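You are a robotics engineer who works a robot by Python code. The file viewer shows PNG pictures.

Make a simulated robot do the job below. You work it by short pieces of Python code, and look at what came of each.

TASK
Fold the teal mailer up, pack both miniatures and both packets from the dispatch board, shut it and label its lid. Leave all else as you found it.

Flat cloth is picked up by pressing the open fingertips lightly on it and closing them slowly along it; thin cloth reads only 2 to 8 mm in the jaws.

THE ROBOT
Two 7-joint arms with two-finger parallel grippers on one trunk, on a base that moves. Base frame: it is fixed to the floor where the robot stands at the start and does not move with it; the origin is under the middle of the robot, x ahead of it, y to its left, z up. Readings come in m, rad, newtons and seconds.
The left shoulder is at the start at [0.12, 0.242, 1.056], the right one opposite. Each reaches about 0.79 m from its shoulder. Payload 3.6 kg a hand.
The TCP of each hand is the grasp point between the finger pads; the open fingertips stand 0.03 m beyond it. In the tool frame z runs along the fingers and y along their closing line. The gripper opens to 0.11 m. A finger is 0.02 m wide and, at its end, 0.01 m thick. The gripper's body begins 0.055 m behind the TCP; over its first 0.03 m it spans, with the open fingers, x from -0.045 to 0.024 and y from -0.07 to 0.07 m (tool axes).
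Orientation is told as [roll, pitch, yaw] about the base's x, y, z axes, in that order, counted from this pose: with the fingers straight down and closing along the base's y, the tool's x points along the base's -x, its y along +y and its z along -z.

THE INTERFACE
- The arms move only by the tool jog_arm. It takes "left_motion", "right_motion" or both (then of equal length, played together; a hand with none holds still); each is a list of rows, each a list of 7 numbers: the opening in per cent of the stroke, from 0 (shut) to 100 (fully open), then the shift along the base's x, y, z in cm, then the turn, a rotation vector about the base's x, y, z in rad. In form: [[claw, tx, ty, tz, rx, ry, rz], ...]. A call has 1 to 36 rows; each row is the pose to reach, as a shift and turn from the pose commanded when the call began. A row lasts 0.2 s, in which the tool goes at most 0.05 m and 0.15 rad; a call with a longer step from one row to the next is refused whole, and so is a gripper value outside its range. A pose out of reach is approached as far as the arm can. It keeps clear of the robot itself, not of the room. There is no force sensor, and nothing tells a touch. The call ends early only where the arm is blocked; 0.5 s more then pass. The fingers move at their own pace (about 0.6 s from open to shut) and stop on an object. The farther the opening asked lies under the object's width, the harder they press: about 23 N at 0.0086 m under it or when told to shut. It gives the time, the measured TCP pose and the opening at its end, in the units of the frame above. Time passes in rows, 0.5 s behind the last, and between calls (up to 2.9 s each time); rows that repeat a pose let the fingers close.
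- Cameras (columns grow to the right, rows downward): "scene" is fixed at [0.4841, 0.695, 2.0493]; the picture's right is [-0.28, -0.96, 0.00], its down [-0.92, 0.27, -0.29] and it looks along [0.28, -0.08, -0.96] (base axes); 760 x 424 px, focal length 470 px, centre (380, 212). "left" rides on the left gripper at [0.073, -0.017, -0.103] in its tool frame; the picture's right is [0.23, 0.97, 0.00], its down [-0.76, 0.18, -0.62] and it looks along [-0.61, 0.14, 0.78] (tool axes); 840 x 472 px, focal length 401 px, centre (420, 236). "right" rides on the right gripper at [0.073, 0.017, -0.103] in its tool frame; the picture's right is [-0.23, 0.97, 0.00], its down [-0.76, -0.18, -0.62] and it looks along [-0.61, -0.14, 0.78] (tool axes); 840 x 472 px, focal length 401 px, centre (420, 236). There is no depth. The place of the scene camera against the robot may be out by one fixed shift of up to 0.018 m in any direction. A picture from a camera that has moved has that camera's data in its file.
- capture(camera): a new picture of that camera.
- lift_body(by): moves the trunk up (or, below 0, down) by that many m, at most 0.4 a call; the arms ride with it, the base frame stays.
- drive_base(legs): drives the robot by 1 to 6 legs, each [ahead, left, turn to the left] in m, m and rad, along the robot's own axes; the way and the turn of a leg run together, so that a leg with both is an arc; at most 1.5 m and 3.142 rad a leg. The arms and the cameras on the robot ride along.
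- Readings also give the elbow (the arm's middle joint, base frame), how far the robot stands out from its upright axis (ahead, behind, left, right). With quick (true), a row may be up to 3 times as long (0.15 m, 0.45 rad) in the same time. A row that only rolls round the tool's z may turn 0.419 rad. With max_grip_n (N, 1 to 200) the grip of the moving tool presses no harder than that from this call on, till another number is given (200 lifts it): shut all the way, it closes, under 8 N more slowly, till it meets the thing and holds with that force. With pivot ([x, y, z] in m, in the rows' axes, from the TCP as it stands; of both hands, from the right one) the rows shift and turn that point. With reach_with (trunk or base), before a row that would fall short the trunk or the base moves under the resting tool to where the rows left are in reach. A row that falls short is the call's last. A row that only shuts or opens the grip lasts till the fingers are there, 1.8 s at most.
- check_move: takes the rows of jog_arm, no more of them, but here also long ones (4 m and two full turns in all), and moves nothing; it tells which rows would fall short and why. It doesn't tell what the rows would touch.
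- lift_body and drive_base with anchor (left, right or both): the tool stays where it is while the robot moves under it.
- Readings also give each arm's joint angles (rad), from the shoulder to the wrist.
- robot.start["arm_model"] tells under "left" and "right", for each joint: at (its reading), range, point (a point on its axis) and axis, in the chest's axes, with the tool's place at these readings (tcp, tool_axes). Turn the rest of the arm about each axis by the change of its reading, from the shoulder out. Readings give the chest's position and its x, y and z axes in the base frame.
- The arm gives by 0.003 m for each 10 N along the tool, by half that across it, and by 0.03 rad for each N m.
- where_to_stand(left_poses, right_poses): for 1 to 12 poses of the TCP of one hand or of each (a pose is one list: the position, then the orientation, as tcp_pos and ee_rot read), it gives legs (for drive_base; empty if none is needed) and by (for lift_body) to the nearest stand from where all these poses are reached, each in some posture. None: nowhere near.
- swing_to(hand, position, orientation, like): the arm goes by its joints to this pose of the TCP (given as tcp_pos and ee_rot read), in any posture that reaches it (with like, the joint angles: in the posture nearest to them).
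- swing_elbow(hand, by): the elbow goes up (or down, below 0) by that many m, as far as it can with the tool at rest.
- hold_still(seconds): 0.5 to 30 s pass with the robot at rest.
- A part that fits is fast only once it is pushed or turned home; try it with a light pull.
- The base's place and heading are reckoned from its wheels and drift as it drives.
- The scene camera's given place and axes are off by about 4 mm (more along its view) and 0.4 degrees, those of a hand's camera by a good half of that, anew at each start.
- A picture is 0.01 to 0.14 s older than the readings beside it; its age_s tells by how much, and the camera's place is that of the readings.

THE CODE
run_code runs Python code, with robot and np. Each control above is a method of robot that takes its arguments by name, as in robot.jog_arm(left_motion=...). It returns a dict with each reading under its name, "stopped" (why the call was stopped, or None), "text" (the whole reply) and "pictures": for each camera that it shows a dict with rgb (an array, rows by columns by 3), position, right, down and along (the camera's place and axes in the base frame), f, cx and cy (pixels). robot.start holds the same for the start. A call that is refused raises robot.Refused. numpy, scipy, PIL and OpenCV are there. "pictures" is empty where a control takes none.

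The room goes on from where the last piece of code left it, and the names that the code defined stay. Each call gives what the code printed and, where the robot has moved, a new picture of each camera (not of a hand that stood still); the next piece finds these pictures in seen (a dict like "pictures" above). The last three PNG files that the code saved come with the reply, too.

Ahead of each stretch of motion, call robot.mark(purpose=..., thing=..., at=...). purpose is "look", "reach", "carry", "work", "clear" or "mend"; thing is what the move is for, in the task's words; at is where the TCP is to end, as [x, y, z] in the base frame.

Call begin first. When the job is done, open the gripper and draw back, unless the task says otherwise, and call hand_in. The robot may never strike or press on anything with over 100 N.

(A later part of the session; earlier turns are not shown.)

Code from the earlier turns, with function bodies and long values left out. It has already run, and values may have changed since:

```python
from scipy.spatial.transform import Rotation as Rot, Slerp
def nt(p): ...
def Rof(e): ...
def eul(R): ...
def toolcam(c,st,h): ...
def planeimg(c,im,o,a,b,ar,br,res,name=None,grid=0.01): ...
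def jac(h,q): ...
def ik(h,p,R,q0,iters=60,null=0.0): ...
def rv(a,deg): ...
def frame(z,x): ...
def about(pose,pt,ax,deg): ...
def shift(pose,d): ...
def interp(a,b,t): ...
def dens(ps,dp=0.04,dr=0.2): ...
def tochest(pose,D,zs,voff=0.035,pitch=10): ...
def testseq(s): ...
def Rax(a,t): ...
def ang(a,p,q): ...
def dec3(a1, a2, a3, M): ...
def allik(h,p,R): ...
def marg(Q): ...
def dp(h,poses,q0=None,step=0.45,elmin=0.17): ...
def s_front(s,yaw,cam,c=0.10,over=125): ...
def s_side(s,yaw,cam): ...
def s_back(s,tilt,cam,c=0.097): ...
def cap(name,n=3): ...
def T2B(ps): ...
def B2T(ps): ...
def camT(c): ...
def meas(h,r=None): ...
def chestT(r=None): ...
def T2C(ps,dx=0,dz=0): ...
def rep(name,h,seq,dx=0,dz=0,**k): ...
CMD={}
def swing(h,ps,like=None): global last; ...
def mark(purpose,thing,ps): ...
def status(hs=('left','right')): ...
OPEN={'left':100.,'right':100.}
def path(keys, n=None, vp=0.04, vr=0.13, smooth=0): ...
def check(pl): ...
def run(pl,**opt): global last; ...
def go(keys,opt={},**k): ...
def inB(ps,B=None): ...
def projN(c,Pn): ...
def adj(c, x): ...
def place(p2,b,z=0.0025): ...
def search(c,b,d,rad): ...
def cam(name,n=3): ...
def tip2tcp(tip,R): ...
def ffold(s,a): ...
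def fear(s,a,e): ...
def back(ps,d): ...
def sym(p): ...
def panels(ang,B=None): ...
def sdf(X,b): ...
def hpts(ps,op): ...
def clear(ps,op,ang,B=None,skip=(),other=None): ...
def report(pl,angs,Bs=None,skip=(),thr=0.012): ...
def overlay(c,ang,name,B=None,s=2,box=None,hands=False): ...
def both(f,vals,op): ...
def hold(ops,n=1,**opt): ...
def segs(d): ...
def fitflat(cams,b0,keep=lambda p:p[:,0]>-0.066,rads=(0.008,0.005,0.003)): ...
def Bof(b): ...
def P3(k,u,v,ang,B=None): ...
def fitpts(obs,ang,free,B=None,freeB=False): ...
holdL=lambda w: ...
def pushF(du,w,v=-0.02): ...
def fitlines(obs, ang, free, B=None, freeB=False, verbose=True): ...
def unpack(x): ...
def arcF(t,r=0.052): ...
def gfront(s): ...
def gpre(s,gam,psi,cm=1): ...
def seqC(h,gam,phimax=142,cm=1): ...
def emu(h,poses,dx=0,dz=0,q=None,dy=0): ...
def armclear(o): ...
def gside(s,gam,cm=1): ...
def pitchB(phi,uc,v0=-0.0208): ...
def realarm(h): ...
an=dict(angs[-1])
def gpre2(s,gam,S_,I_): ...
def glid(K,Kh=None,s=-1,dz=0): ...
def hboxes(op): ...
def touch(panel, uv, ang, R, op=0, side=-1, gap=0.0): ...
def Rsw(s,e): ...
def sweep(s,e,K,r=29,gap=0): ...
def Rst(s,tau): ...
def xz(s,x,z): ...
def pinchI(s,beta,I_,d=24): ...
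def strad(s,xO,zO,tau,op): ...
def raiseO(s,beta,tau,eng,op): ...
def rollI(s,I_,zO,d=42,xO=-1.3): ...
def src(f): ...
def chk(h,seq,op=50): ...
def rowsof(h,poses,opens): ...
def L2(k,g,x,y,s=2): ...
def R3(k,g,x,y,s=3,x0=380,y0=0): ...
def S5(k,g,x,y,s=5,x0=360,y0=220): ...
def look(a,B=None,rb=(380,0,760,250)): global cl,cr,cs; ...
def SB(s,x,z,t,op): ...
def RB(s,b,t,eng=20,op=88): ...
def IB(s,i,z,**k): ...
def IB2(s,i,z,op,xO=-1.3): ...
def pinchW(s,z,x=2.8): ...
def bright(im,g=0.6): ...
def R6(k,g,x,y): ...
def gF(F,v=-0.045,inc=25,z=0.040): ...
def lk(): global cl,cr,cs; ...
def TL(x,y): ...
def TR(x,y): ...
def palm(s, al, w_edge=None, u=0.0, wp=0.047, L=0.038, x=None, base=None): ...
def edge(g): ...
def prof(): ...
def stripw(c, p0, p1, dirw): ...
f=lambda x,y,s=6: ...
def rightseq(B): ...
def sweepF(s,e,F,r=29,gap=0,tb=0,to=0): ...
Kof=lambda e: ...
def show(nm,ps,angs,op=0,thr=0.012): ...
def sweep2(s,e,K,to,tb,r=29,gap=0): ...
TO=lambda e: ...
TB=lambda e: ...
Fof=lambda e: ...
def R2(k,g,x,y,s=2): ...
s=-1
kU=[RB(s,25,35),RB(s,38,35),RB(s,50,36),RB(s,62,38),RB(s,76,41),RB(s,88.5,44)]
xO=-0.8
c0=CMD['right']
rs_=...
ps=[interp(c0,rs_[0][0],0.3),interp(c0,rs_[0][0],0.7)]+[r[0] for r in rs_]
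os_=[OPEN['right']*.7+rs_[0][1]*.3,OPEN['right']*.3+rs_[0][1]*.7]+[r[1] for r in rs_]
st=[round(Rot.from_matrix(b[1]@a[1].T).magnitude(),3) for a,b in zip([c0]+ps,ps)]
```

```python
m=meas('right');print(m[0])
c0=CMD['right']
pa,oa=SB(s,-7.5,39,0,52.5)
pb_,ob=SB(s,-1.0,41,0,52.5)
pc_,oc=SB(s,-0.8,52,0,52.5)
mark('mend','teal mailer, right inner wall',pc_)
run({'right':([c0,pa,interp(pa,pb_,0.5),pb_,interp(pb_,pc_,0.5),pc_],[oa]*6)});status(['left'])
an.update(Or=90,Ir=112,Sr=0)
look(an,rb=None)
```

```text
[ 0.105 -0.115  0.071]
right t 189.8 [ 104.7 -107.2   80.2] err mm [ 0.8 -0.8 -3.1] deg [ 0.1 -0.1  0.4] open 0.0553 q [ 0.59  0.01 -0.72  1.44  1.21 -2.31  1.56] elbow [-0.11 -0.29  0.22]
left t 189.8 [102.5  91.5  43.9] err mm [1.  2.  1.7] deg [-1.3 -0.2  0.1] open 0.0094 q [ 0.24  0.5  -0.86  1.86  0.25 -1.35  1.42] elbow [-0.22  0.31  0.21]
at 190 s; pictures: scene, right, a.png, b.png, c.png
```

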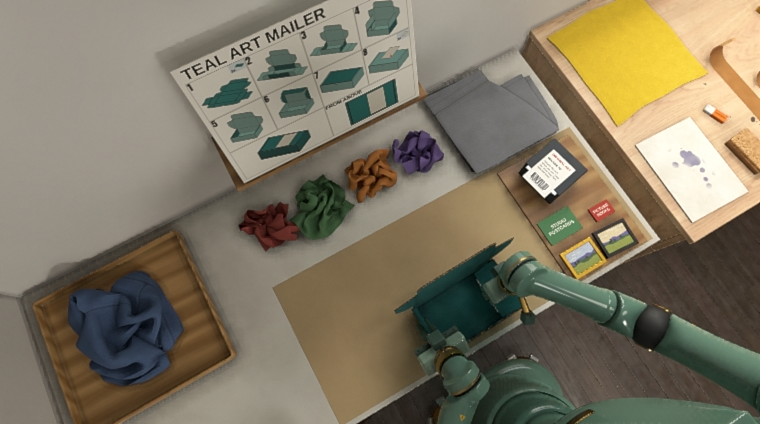

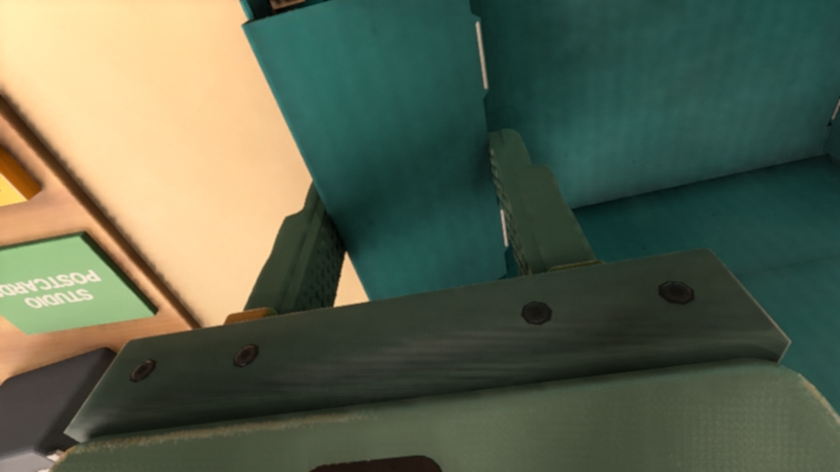

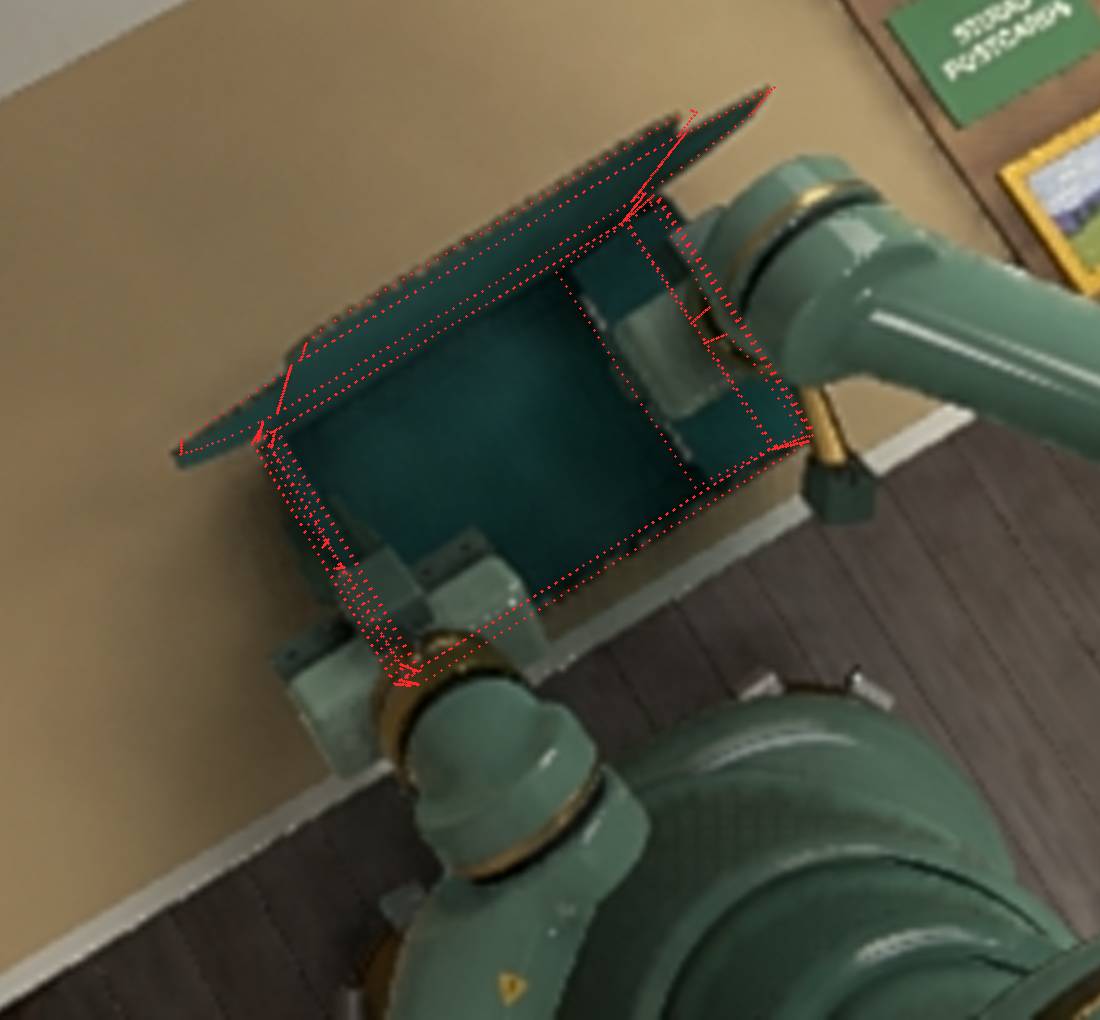

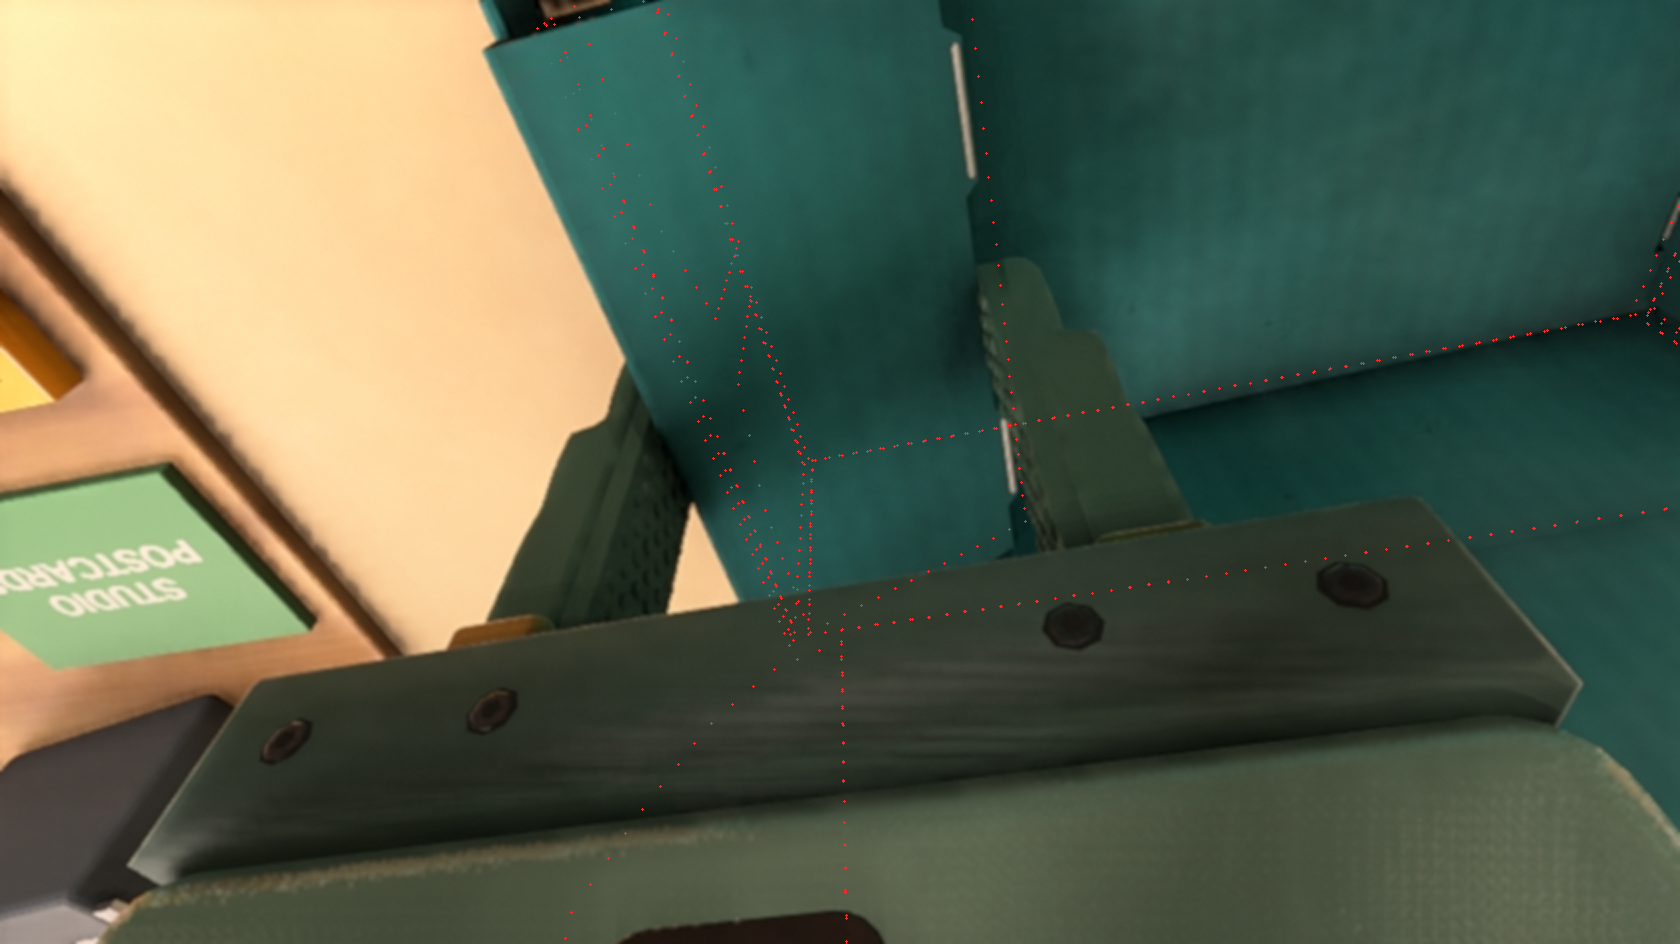

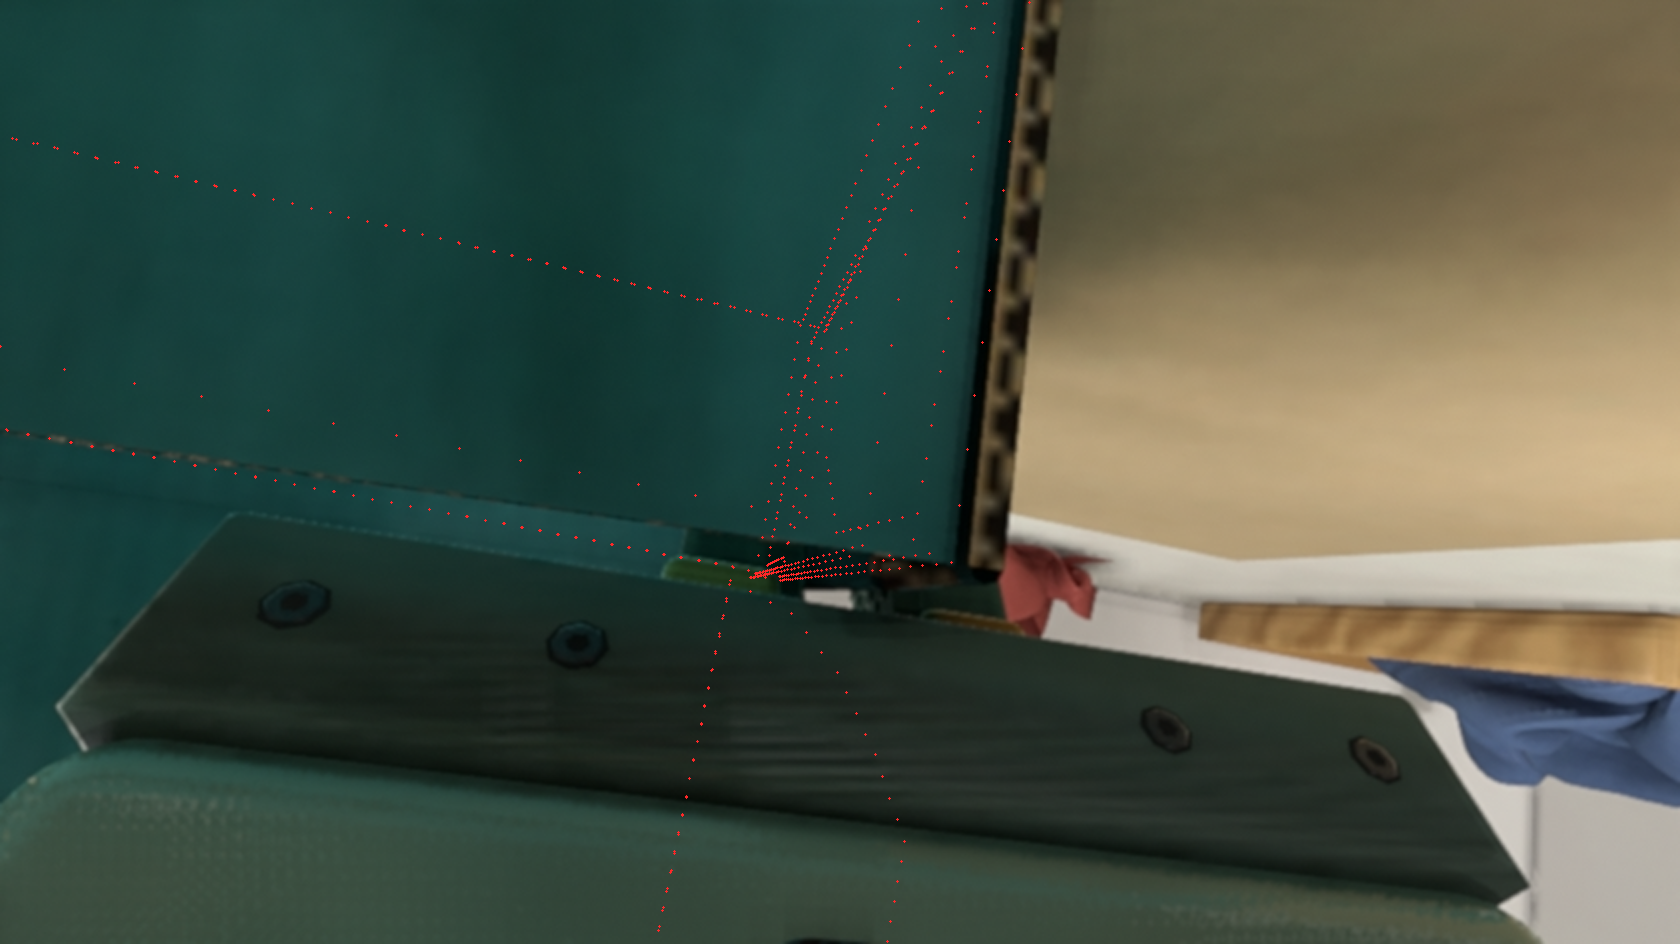

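```python
def WP(x,z,s=-1): return inB(tip2tcp(xz(s,x,z),Rst(s,0)))
ps=[WP(25.5,47),WP(25.8,42),WP(25.5,38),WP(24.5,34.5),WP(23,31),WP(21.5,29),WP(21,28.5)]
mark('work','teal mailer, right inner wall',WP(4,27))
run({'right':(ps,[47.7,47.7,0,0,0,0,0])},max_grip_n=9);status(['left'])
an.update(Or=90,Ir=135,Sr=0)
look(an,rb=None)
```

```text
right t 192.1 [ 105.2 -112.2   59.3] err mm [ 1.2 -1.3 -0.5] deg [0.1 0.1 0.3] open 0.05 q [ 0.58  0.02 -0.74  1.38  1.15 -2.2   1.49] elbow [-0.12 -0.3   0.22]
left t 192.1 [101.9  90.4  42.7] err mm [0.3 0.9 0.5] deg [-0.1 -0.1  0.2] open 0.0094 q [ 0.24  0.49 -0.86  1.85  0.24 -1.38  1.42] elbow [-0.22  0.31  0.2 ]
at 192 s; pictures: scene, right, a.png, b.png, c.png
```

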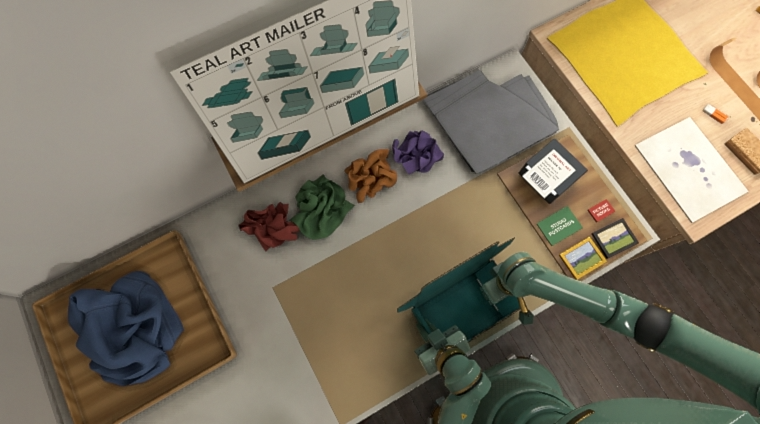

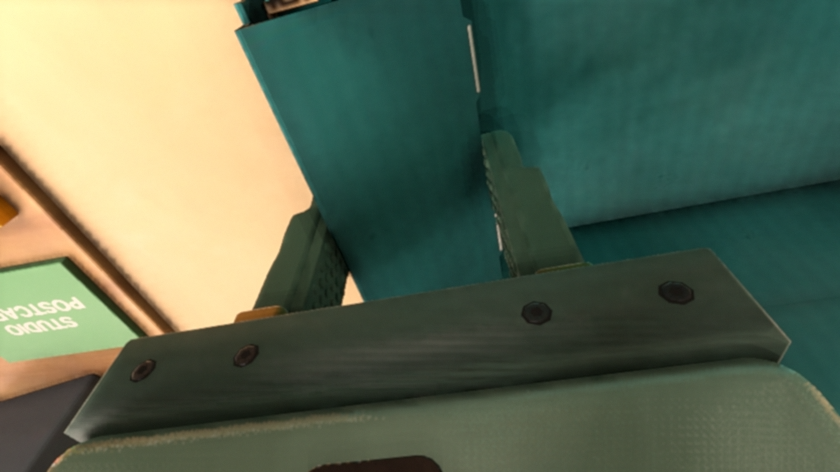

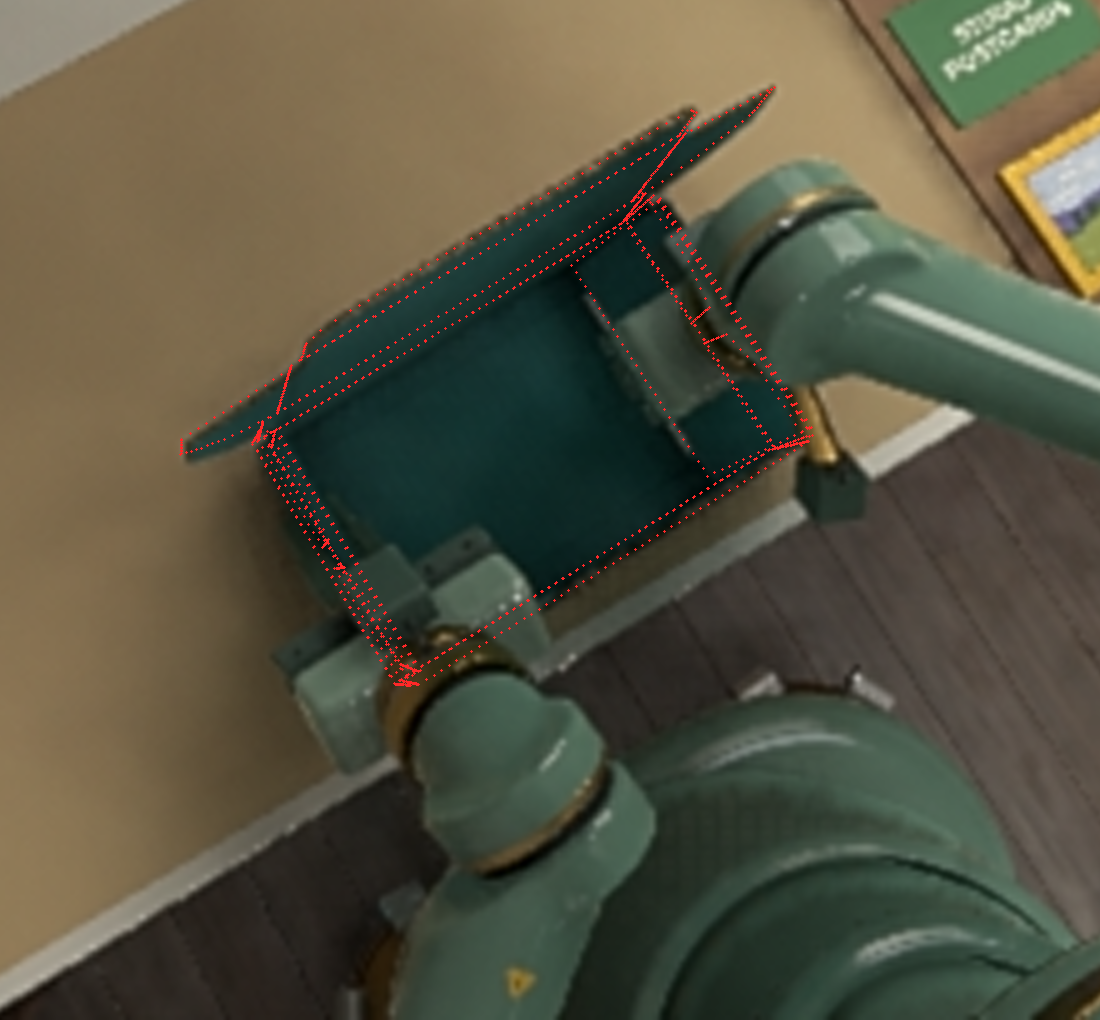

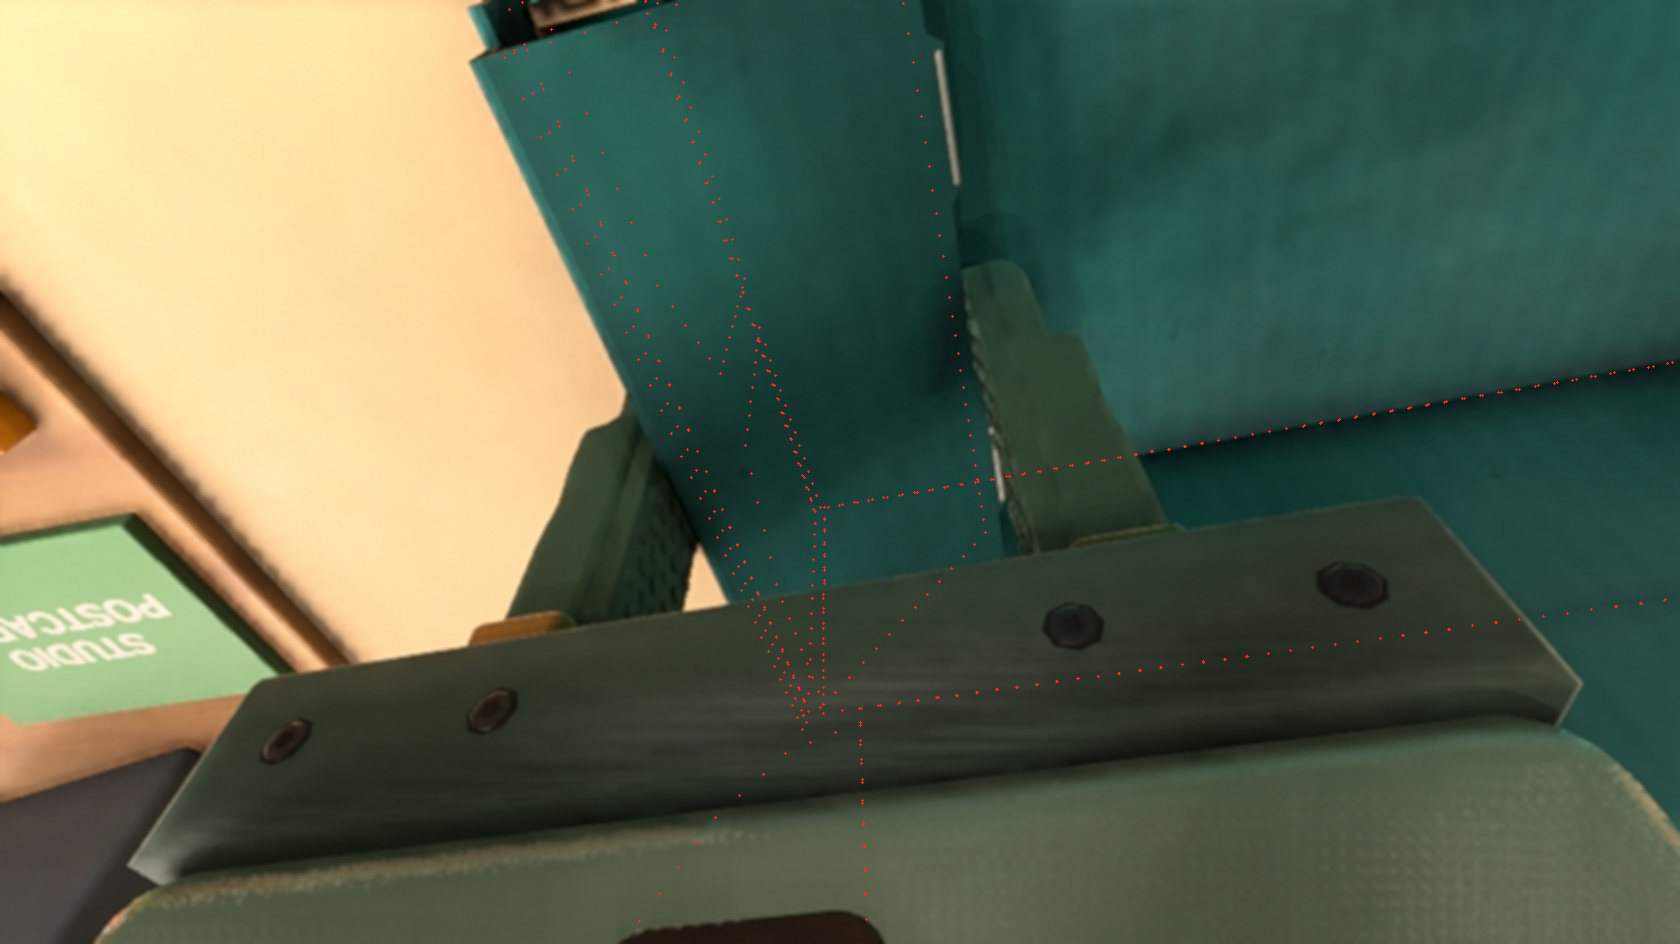

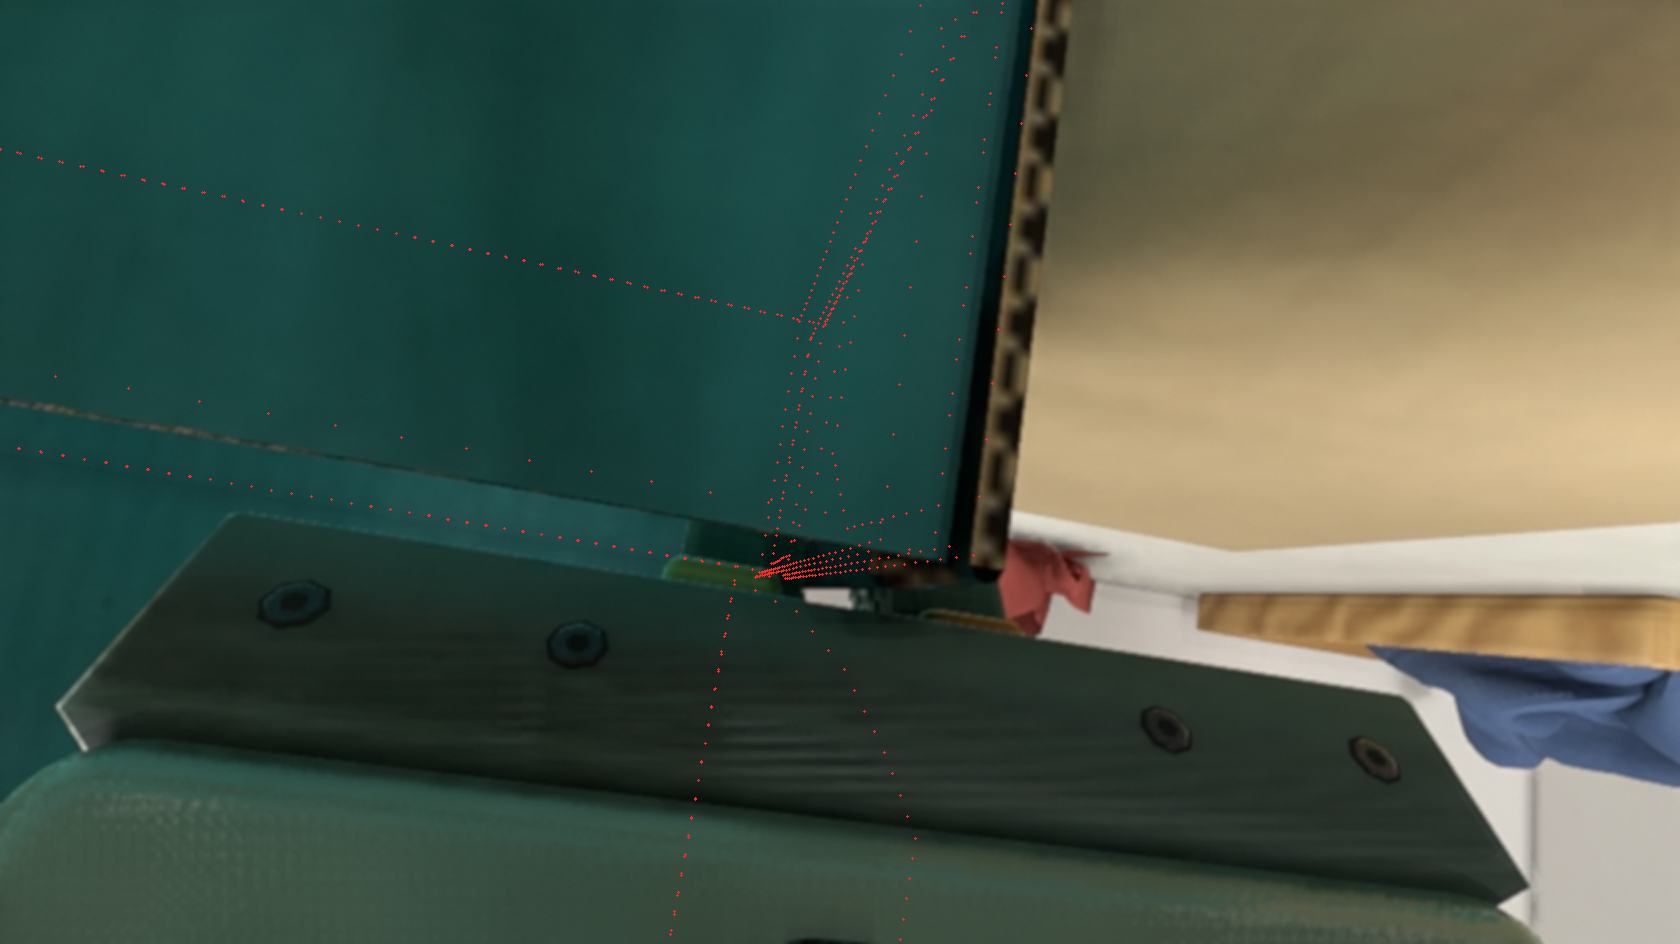

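```python
ps=[WP(23.5,28),WP(25,26),WP(24.5,23.5),WP(23.5,22),WP(23,22)]
run({'right':(ps,[0]*5)},max_grip_n=12);status(['left'])
last=robot.hold_still(seconds=0.5);status(['right'])
an.update(Or=90,Ir=140,Sr=0,F=90)
look(an,rb=None)
```

```text
right t 193.6 [ 106.7 -113.5   55. ] err mm [ 2.8 -4.6  1.7] deg [-0.4 -0.2  0.3] open 0.0347 q [ 0.58  0.02 -0.74  1.37  1.13 -2.18  1.47] elbow [-0.12 -0.3   0.22]
left t 193.6 [101.6  93.1  42.8] err mm [-0.   3.6  0.6] deg [ 0.4 -0.   0.5] open 0.0094 q [ 0.24  0.49 -0.86  1.85  0.24 -1.38  1.42] elbow [-0.22  0.3   0.2 ]
right t 194.1 [ 106.8 -113.9   54.9] err mm [ 2.9 -5.   1.6] deg [-0.5 -0.4  0.3] open 0.0316 q [ 0.58  0.03 -0.75  1.37  1.12 -2.17  1.47] elbow [-0.12 -0.3   0.22]
at 194 s; pictures: scene, right, left, a.png, b.png, c.png
```

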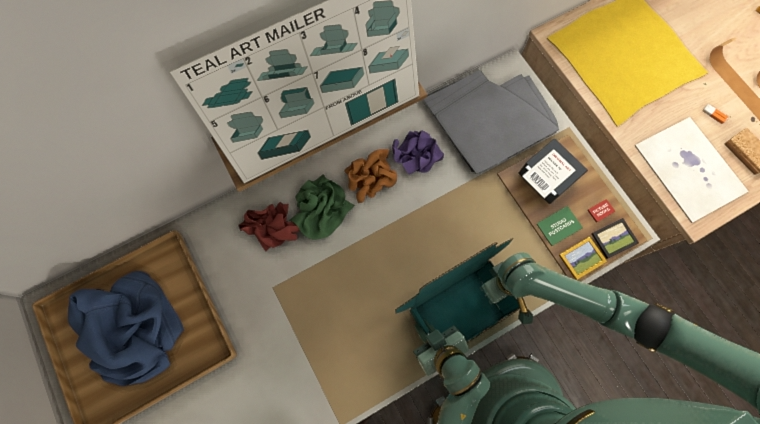

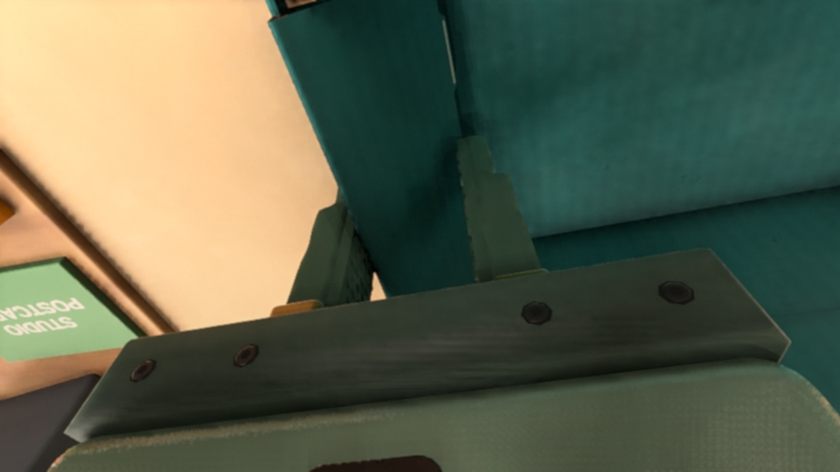

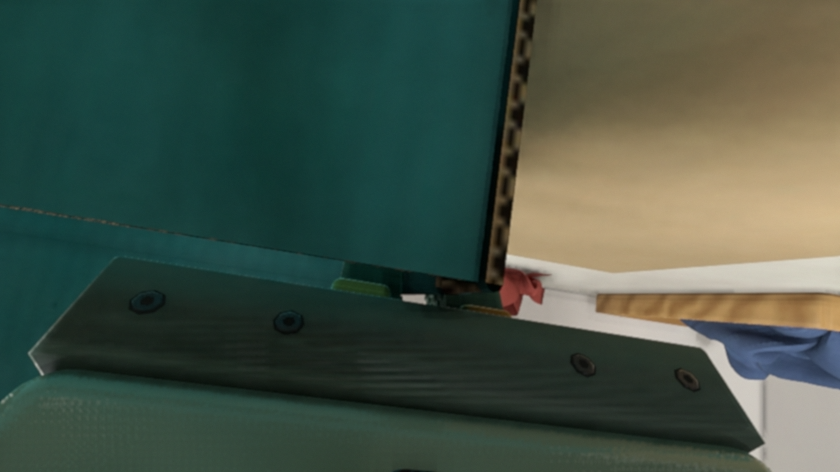

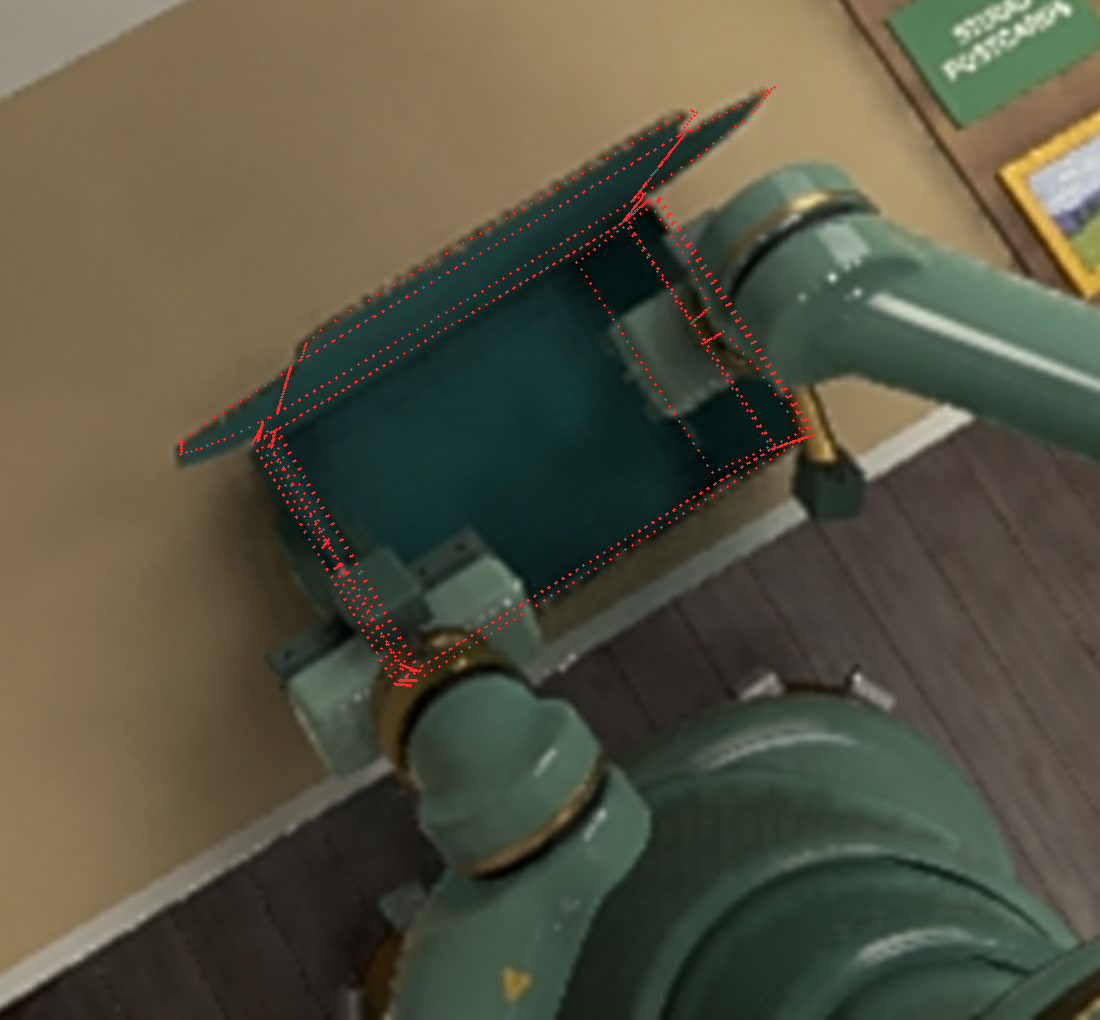

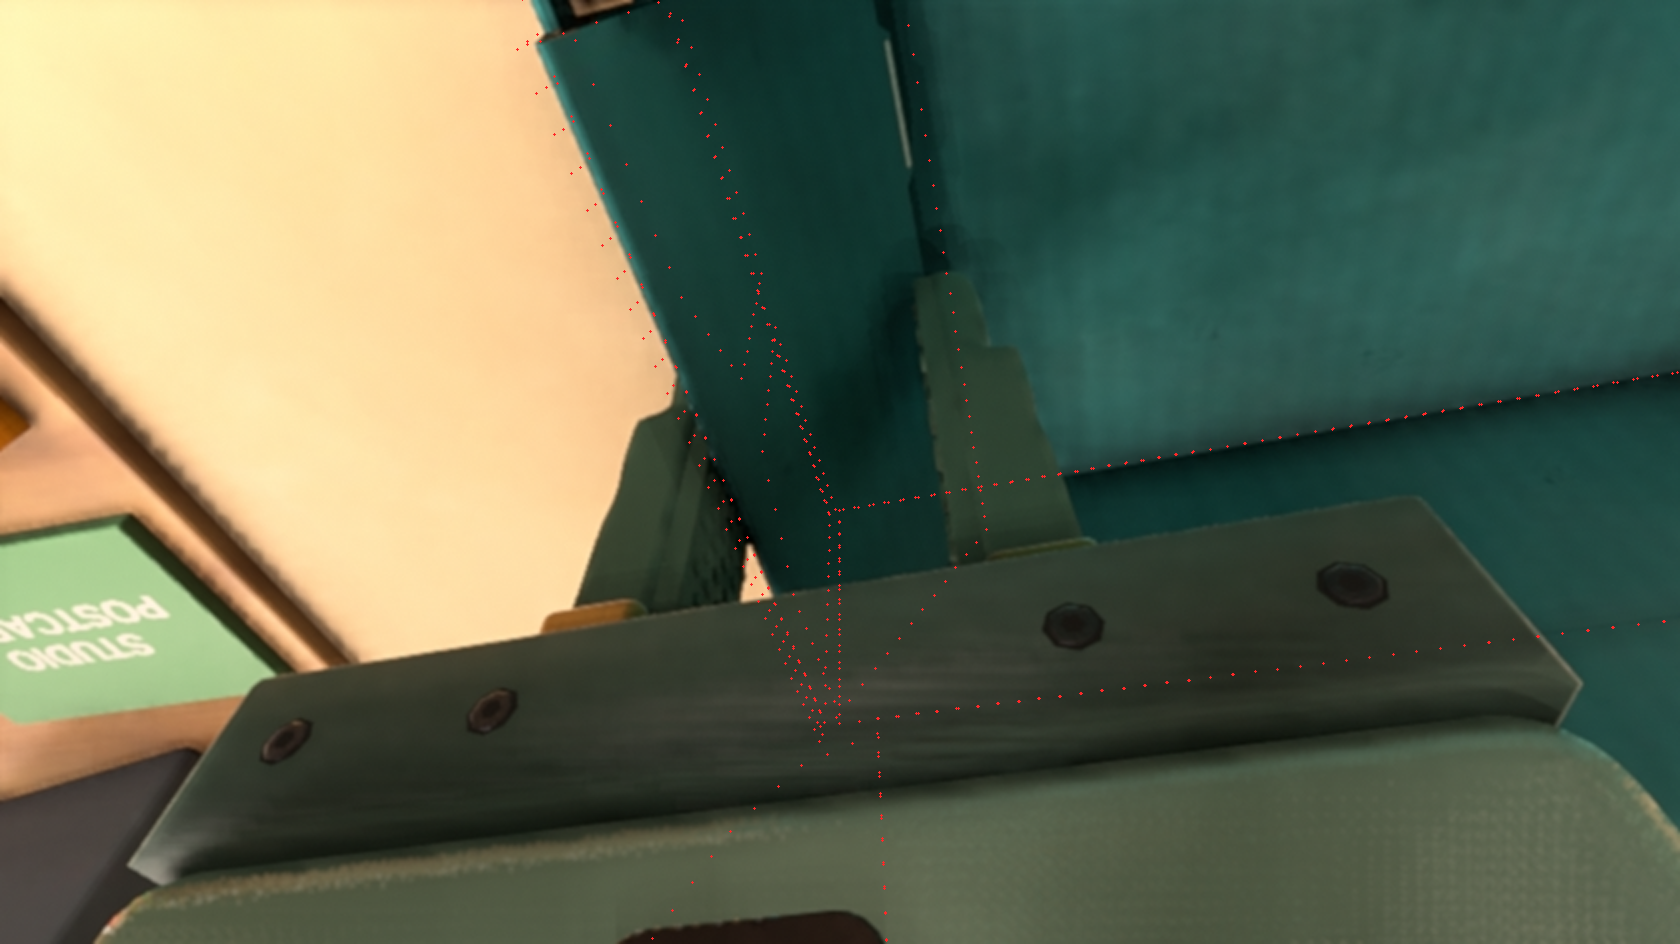

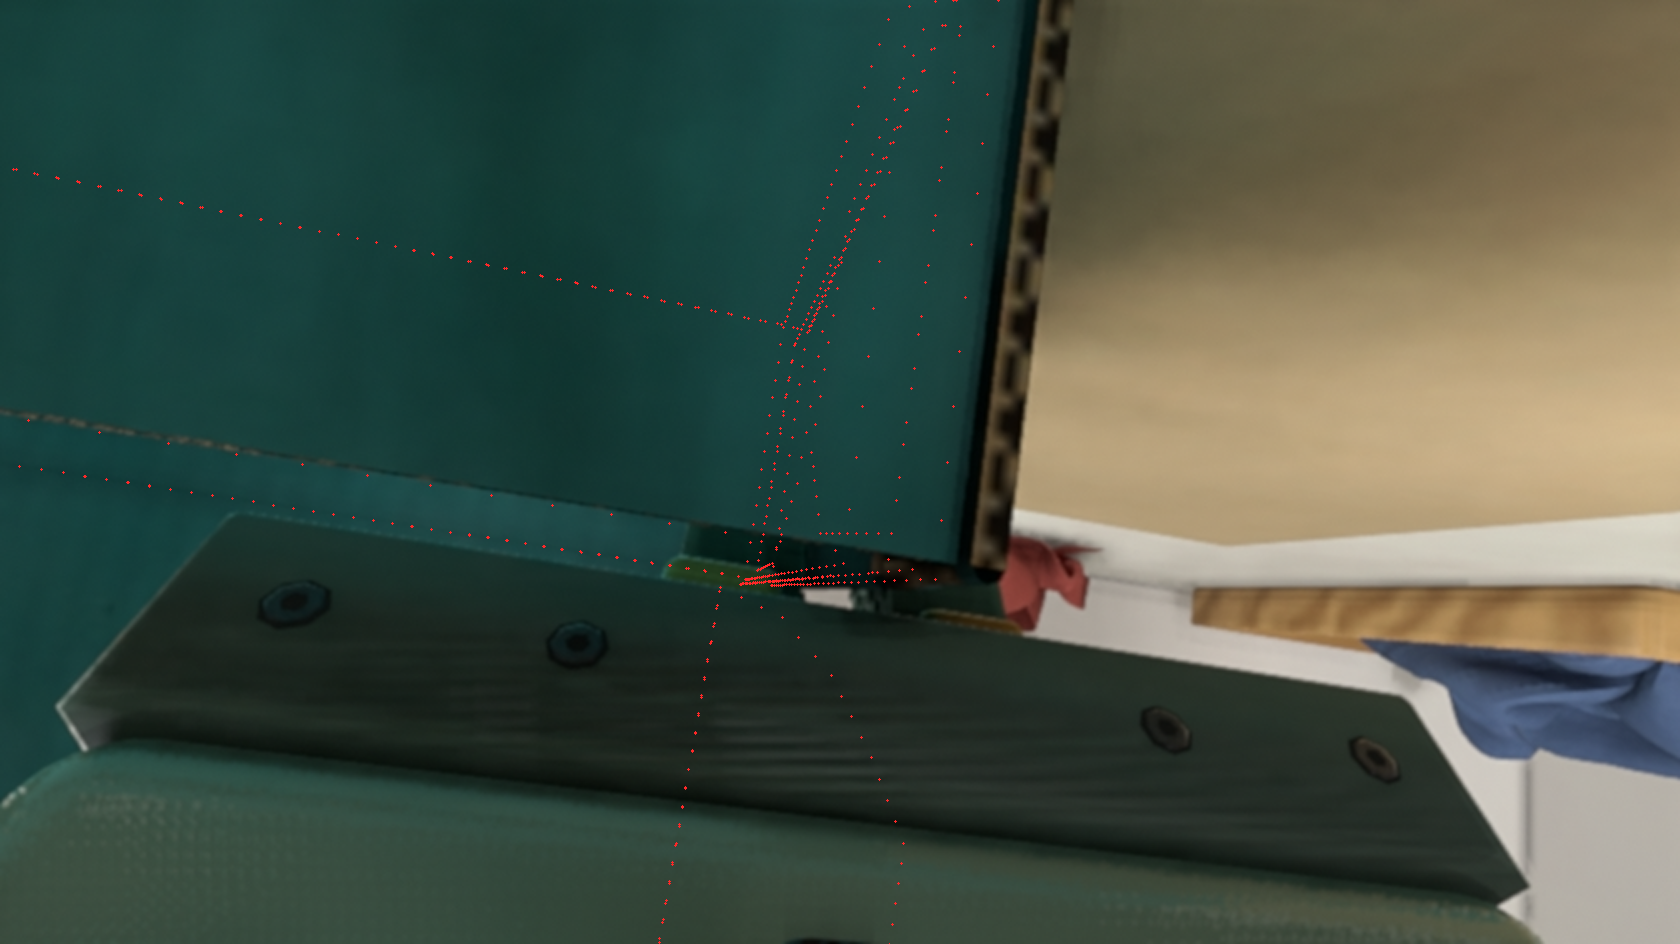

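```python
ps=[WP(x,22.5) for x in (20.5,18,16,14,12,10.5,9,8)]
run({'right':(ps,[0]*8)},max_grip_n=16);status(['left'])
an.update(Or=90,Ir=135,Sr=38,F=90)
look(an,rb=None)
```

```text
right t 196.6 [ 105.3 -124.3   54.7] err mm [ 1.2 -0.4  0.9] deg [ 0.2 -0.2  0.1] open 0.0221 q [ 0.57  0.05 -0.73  1.4   1.14 -2.18  1.46] elbow [-0.12 -0.31  0.22]
left t 196.6 [100.8  90.7  43.6] err mm [-0.8  1.2  1.4] deg [-0.  -0.1  0.2] open 0.0094 q [ 0.24  0.49 -0.86  1.85  0.24 -1.38  1.42] elbow [-0.22  0.3   0.2 ]
at 200 s; pictures: scene, right, left, a.png, b.png, c.png
```

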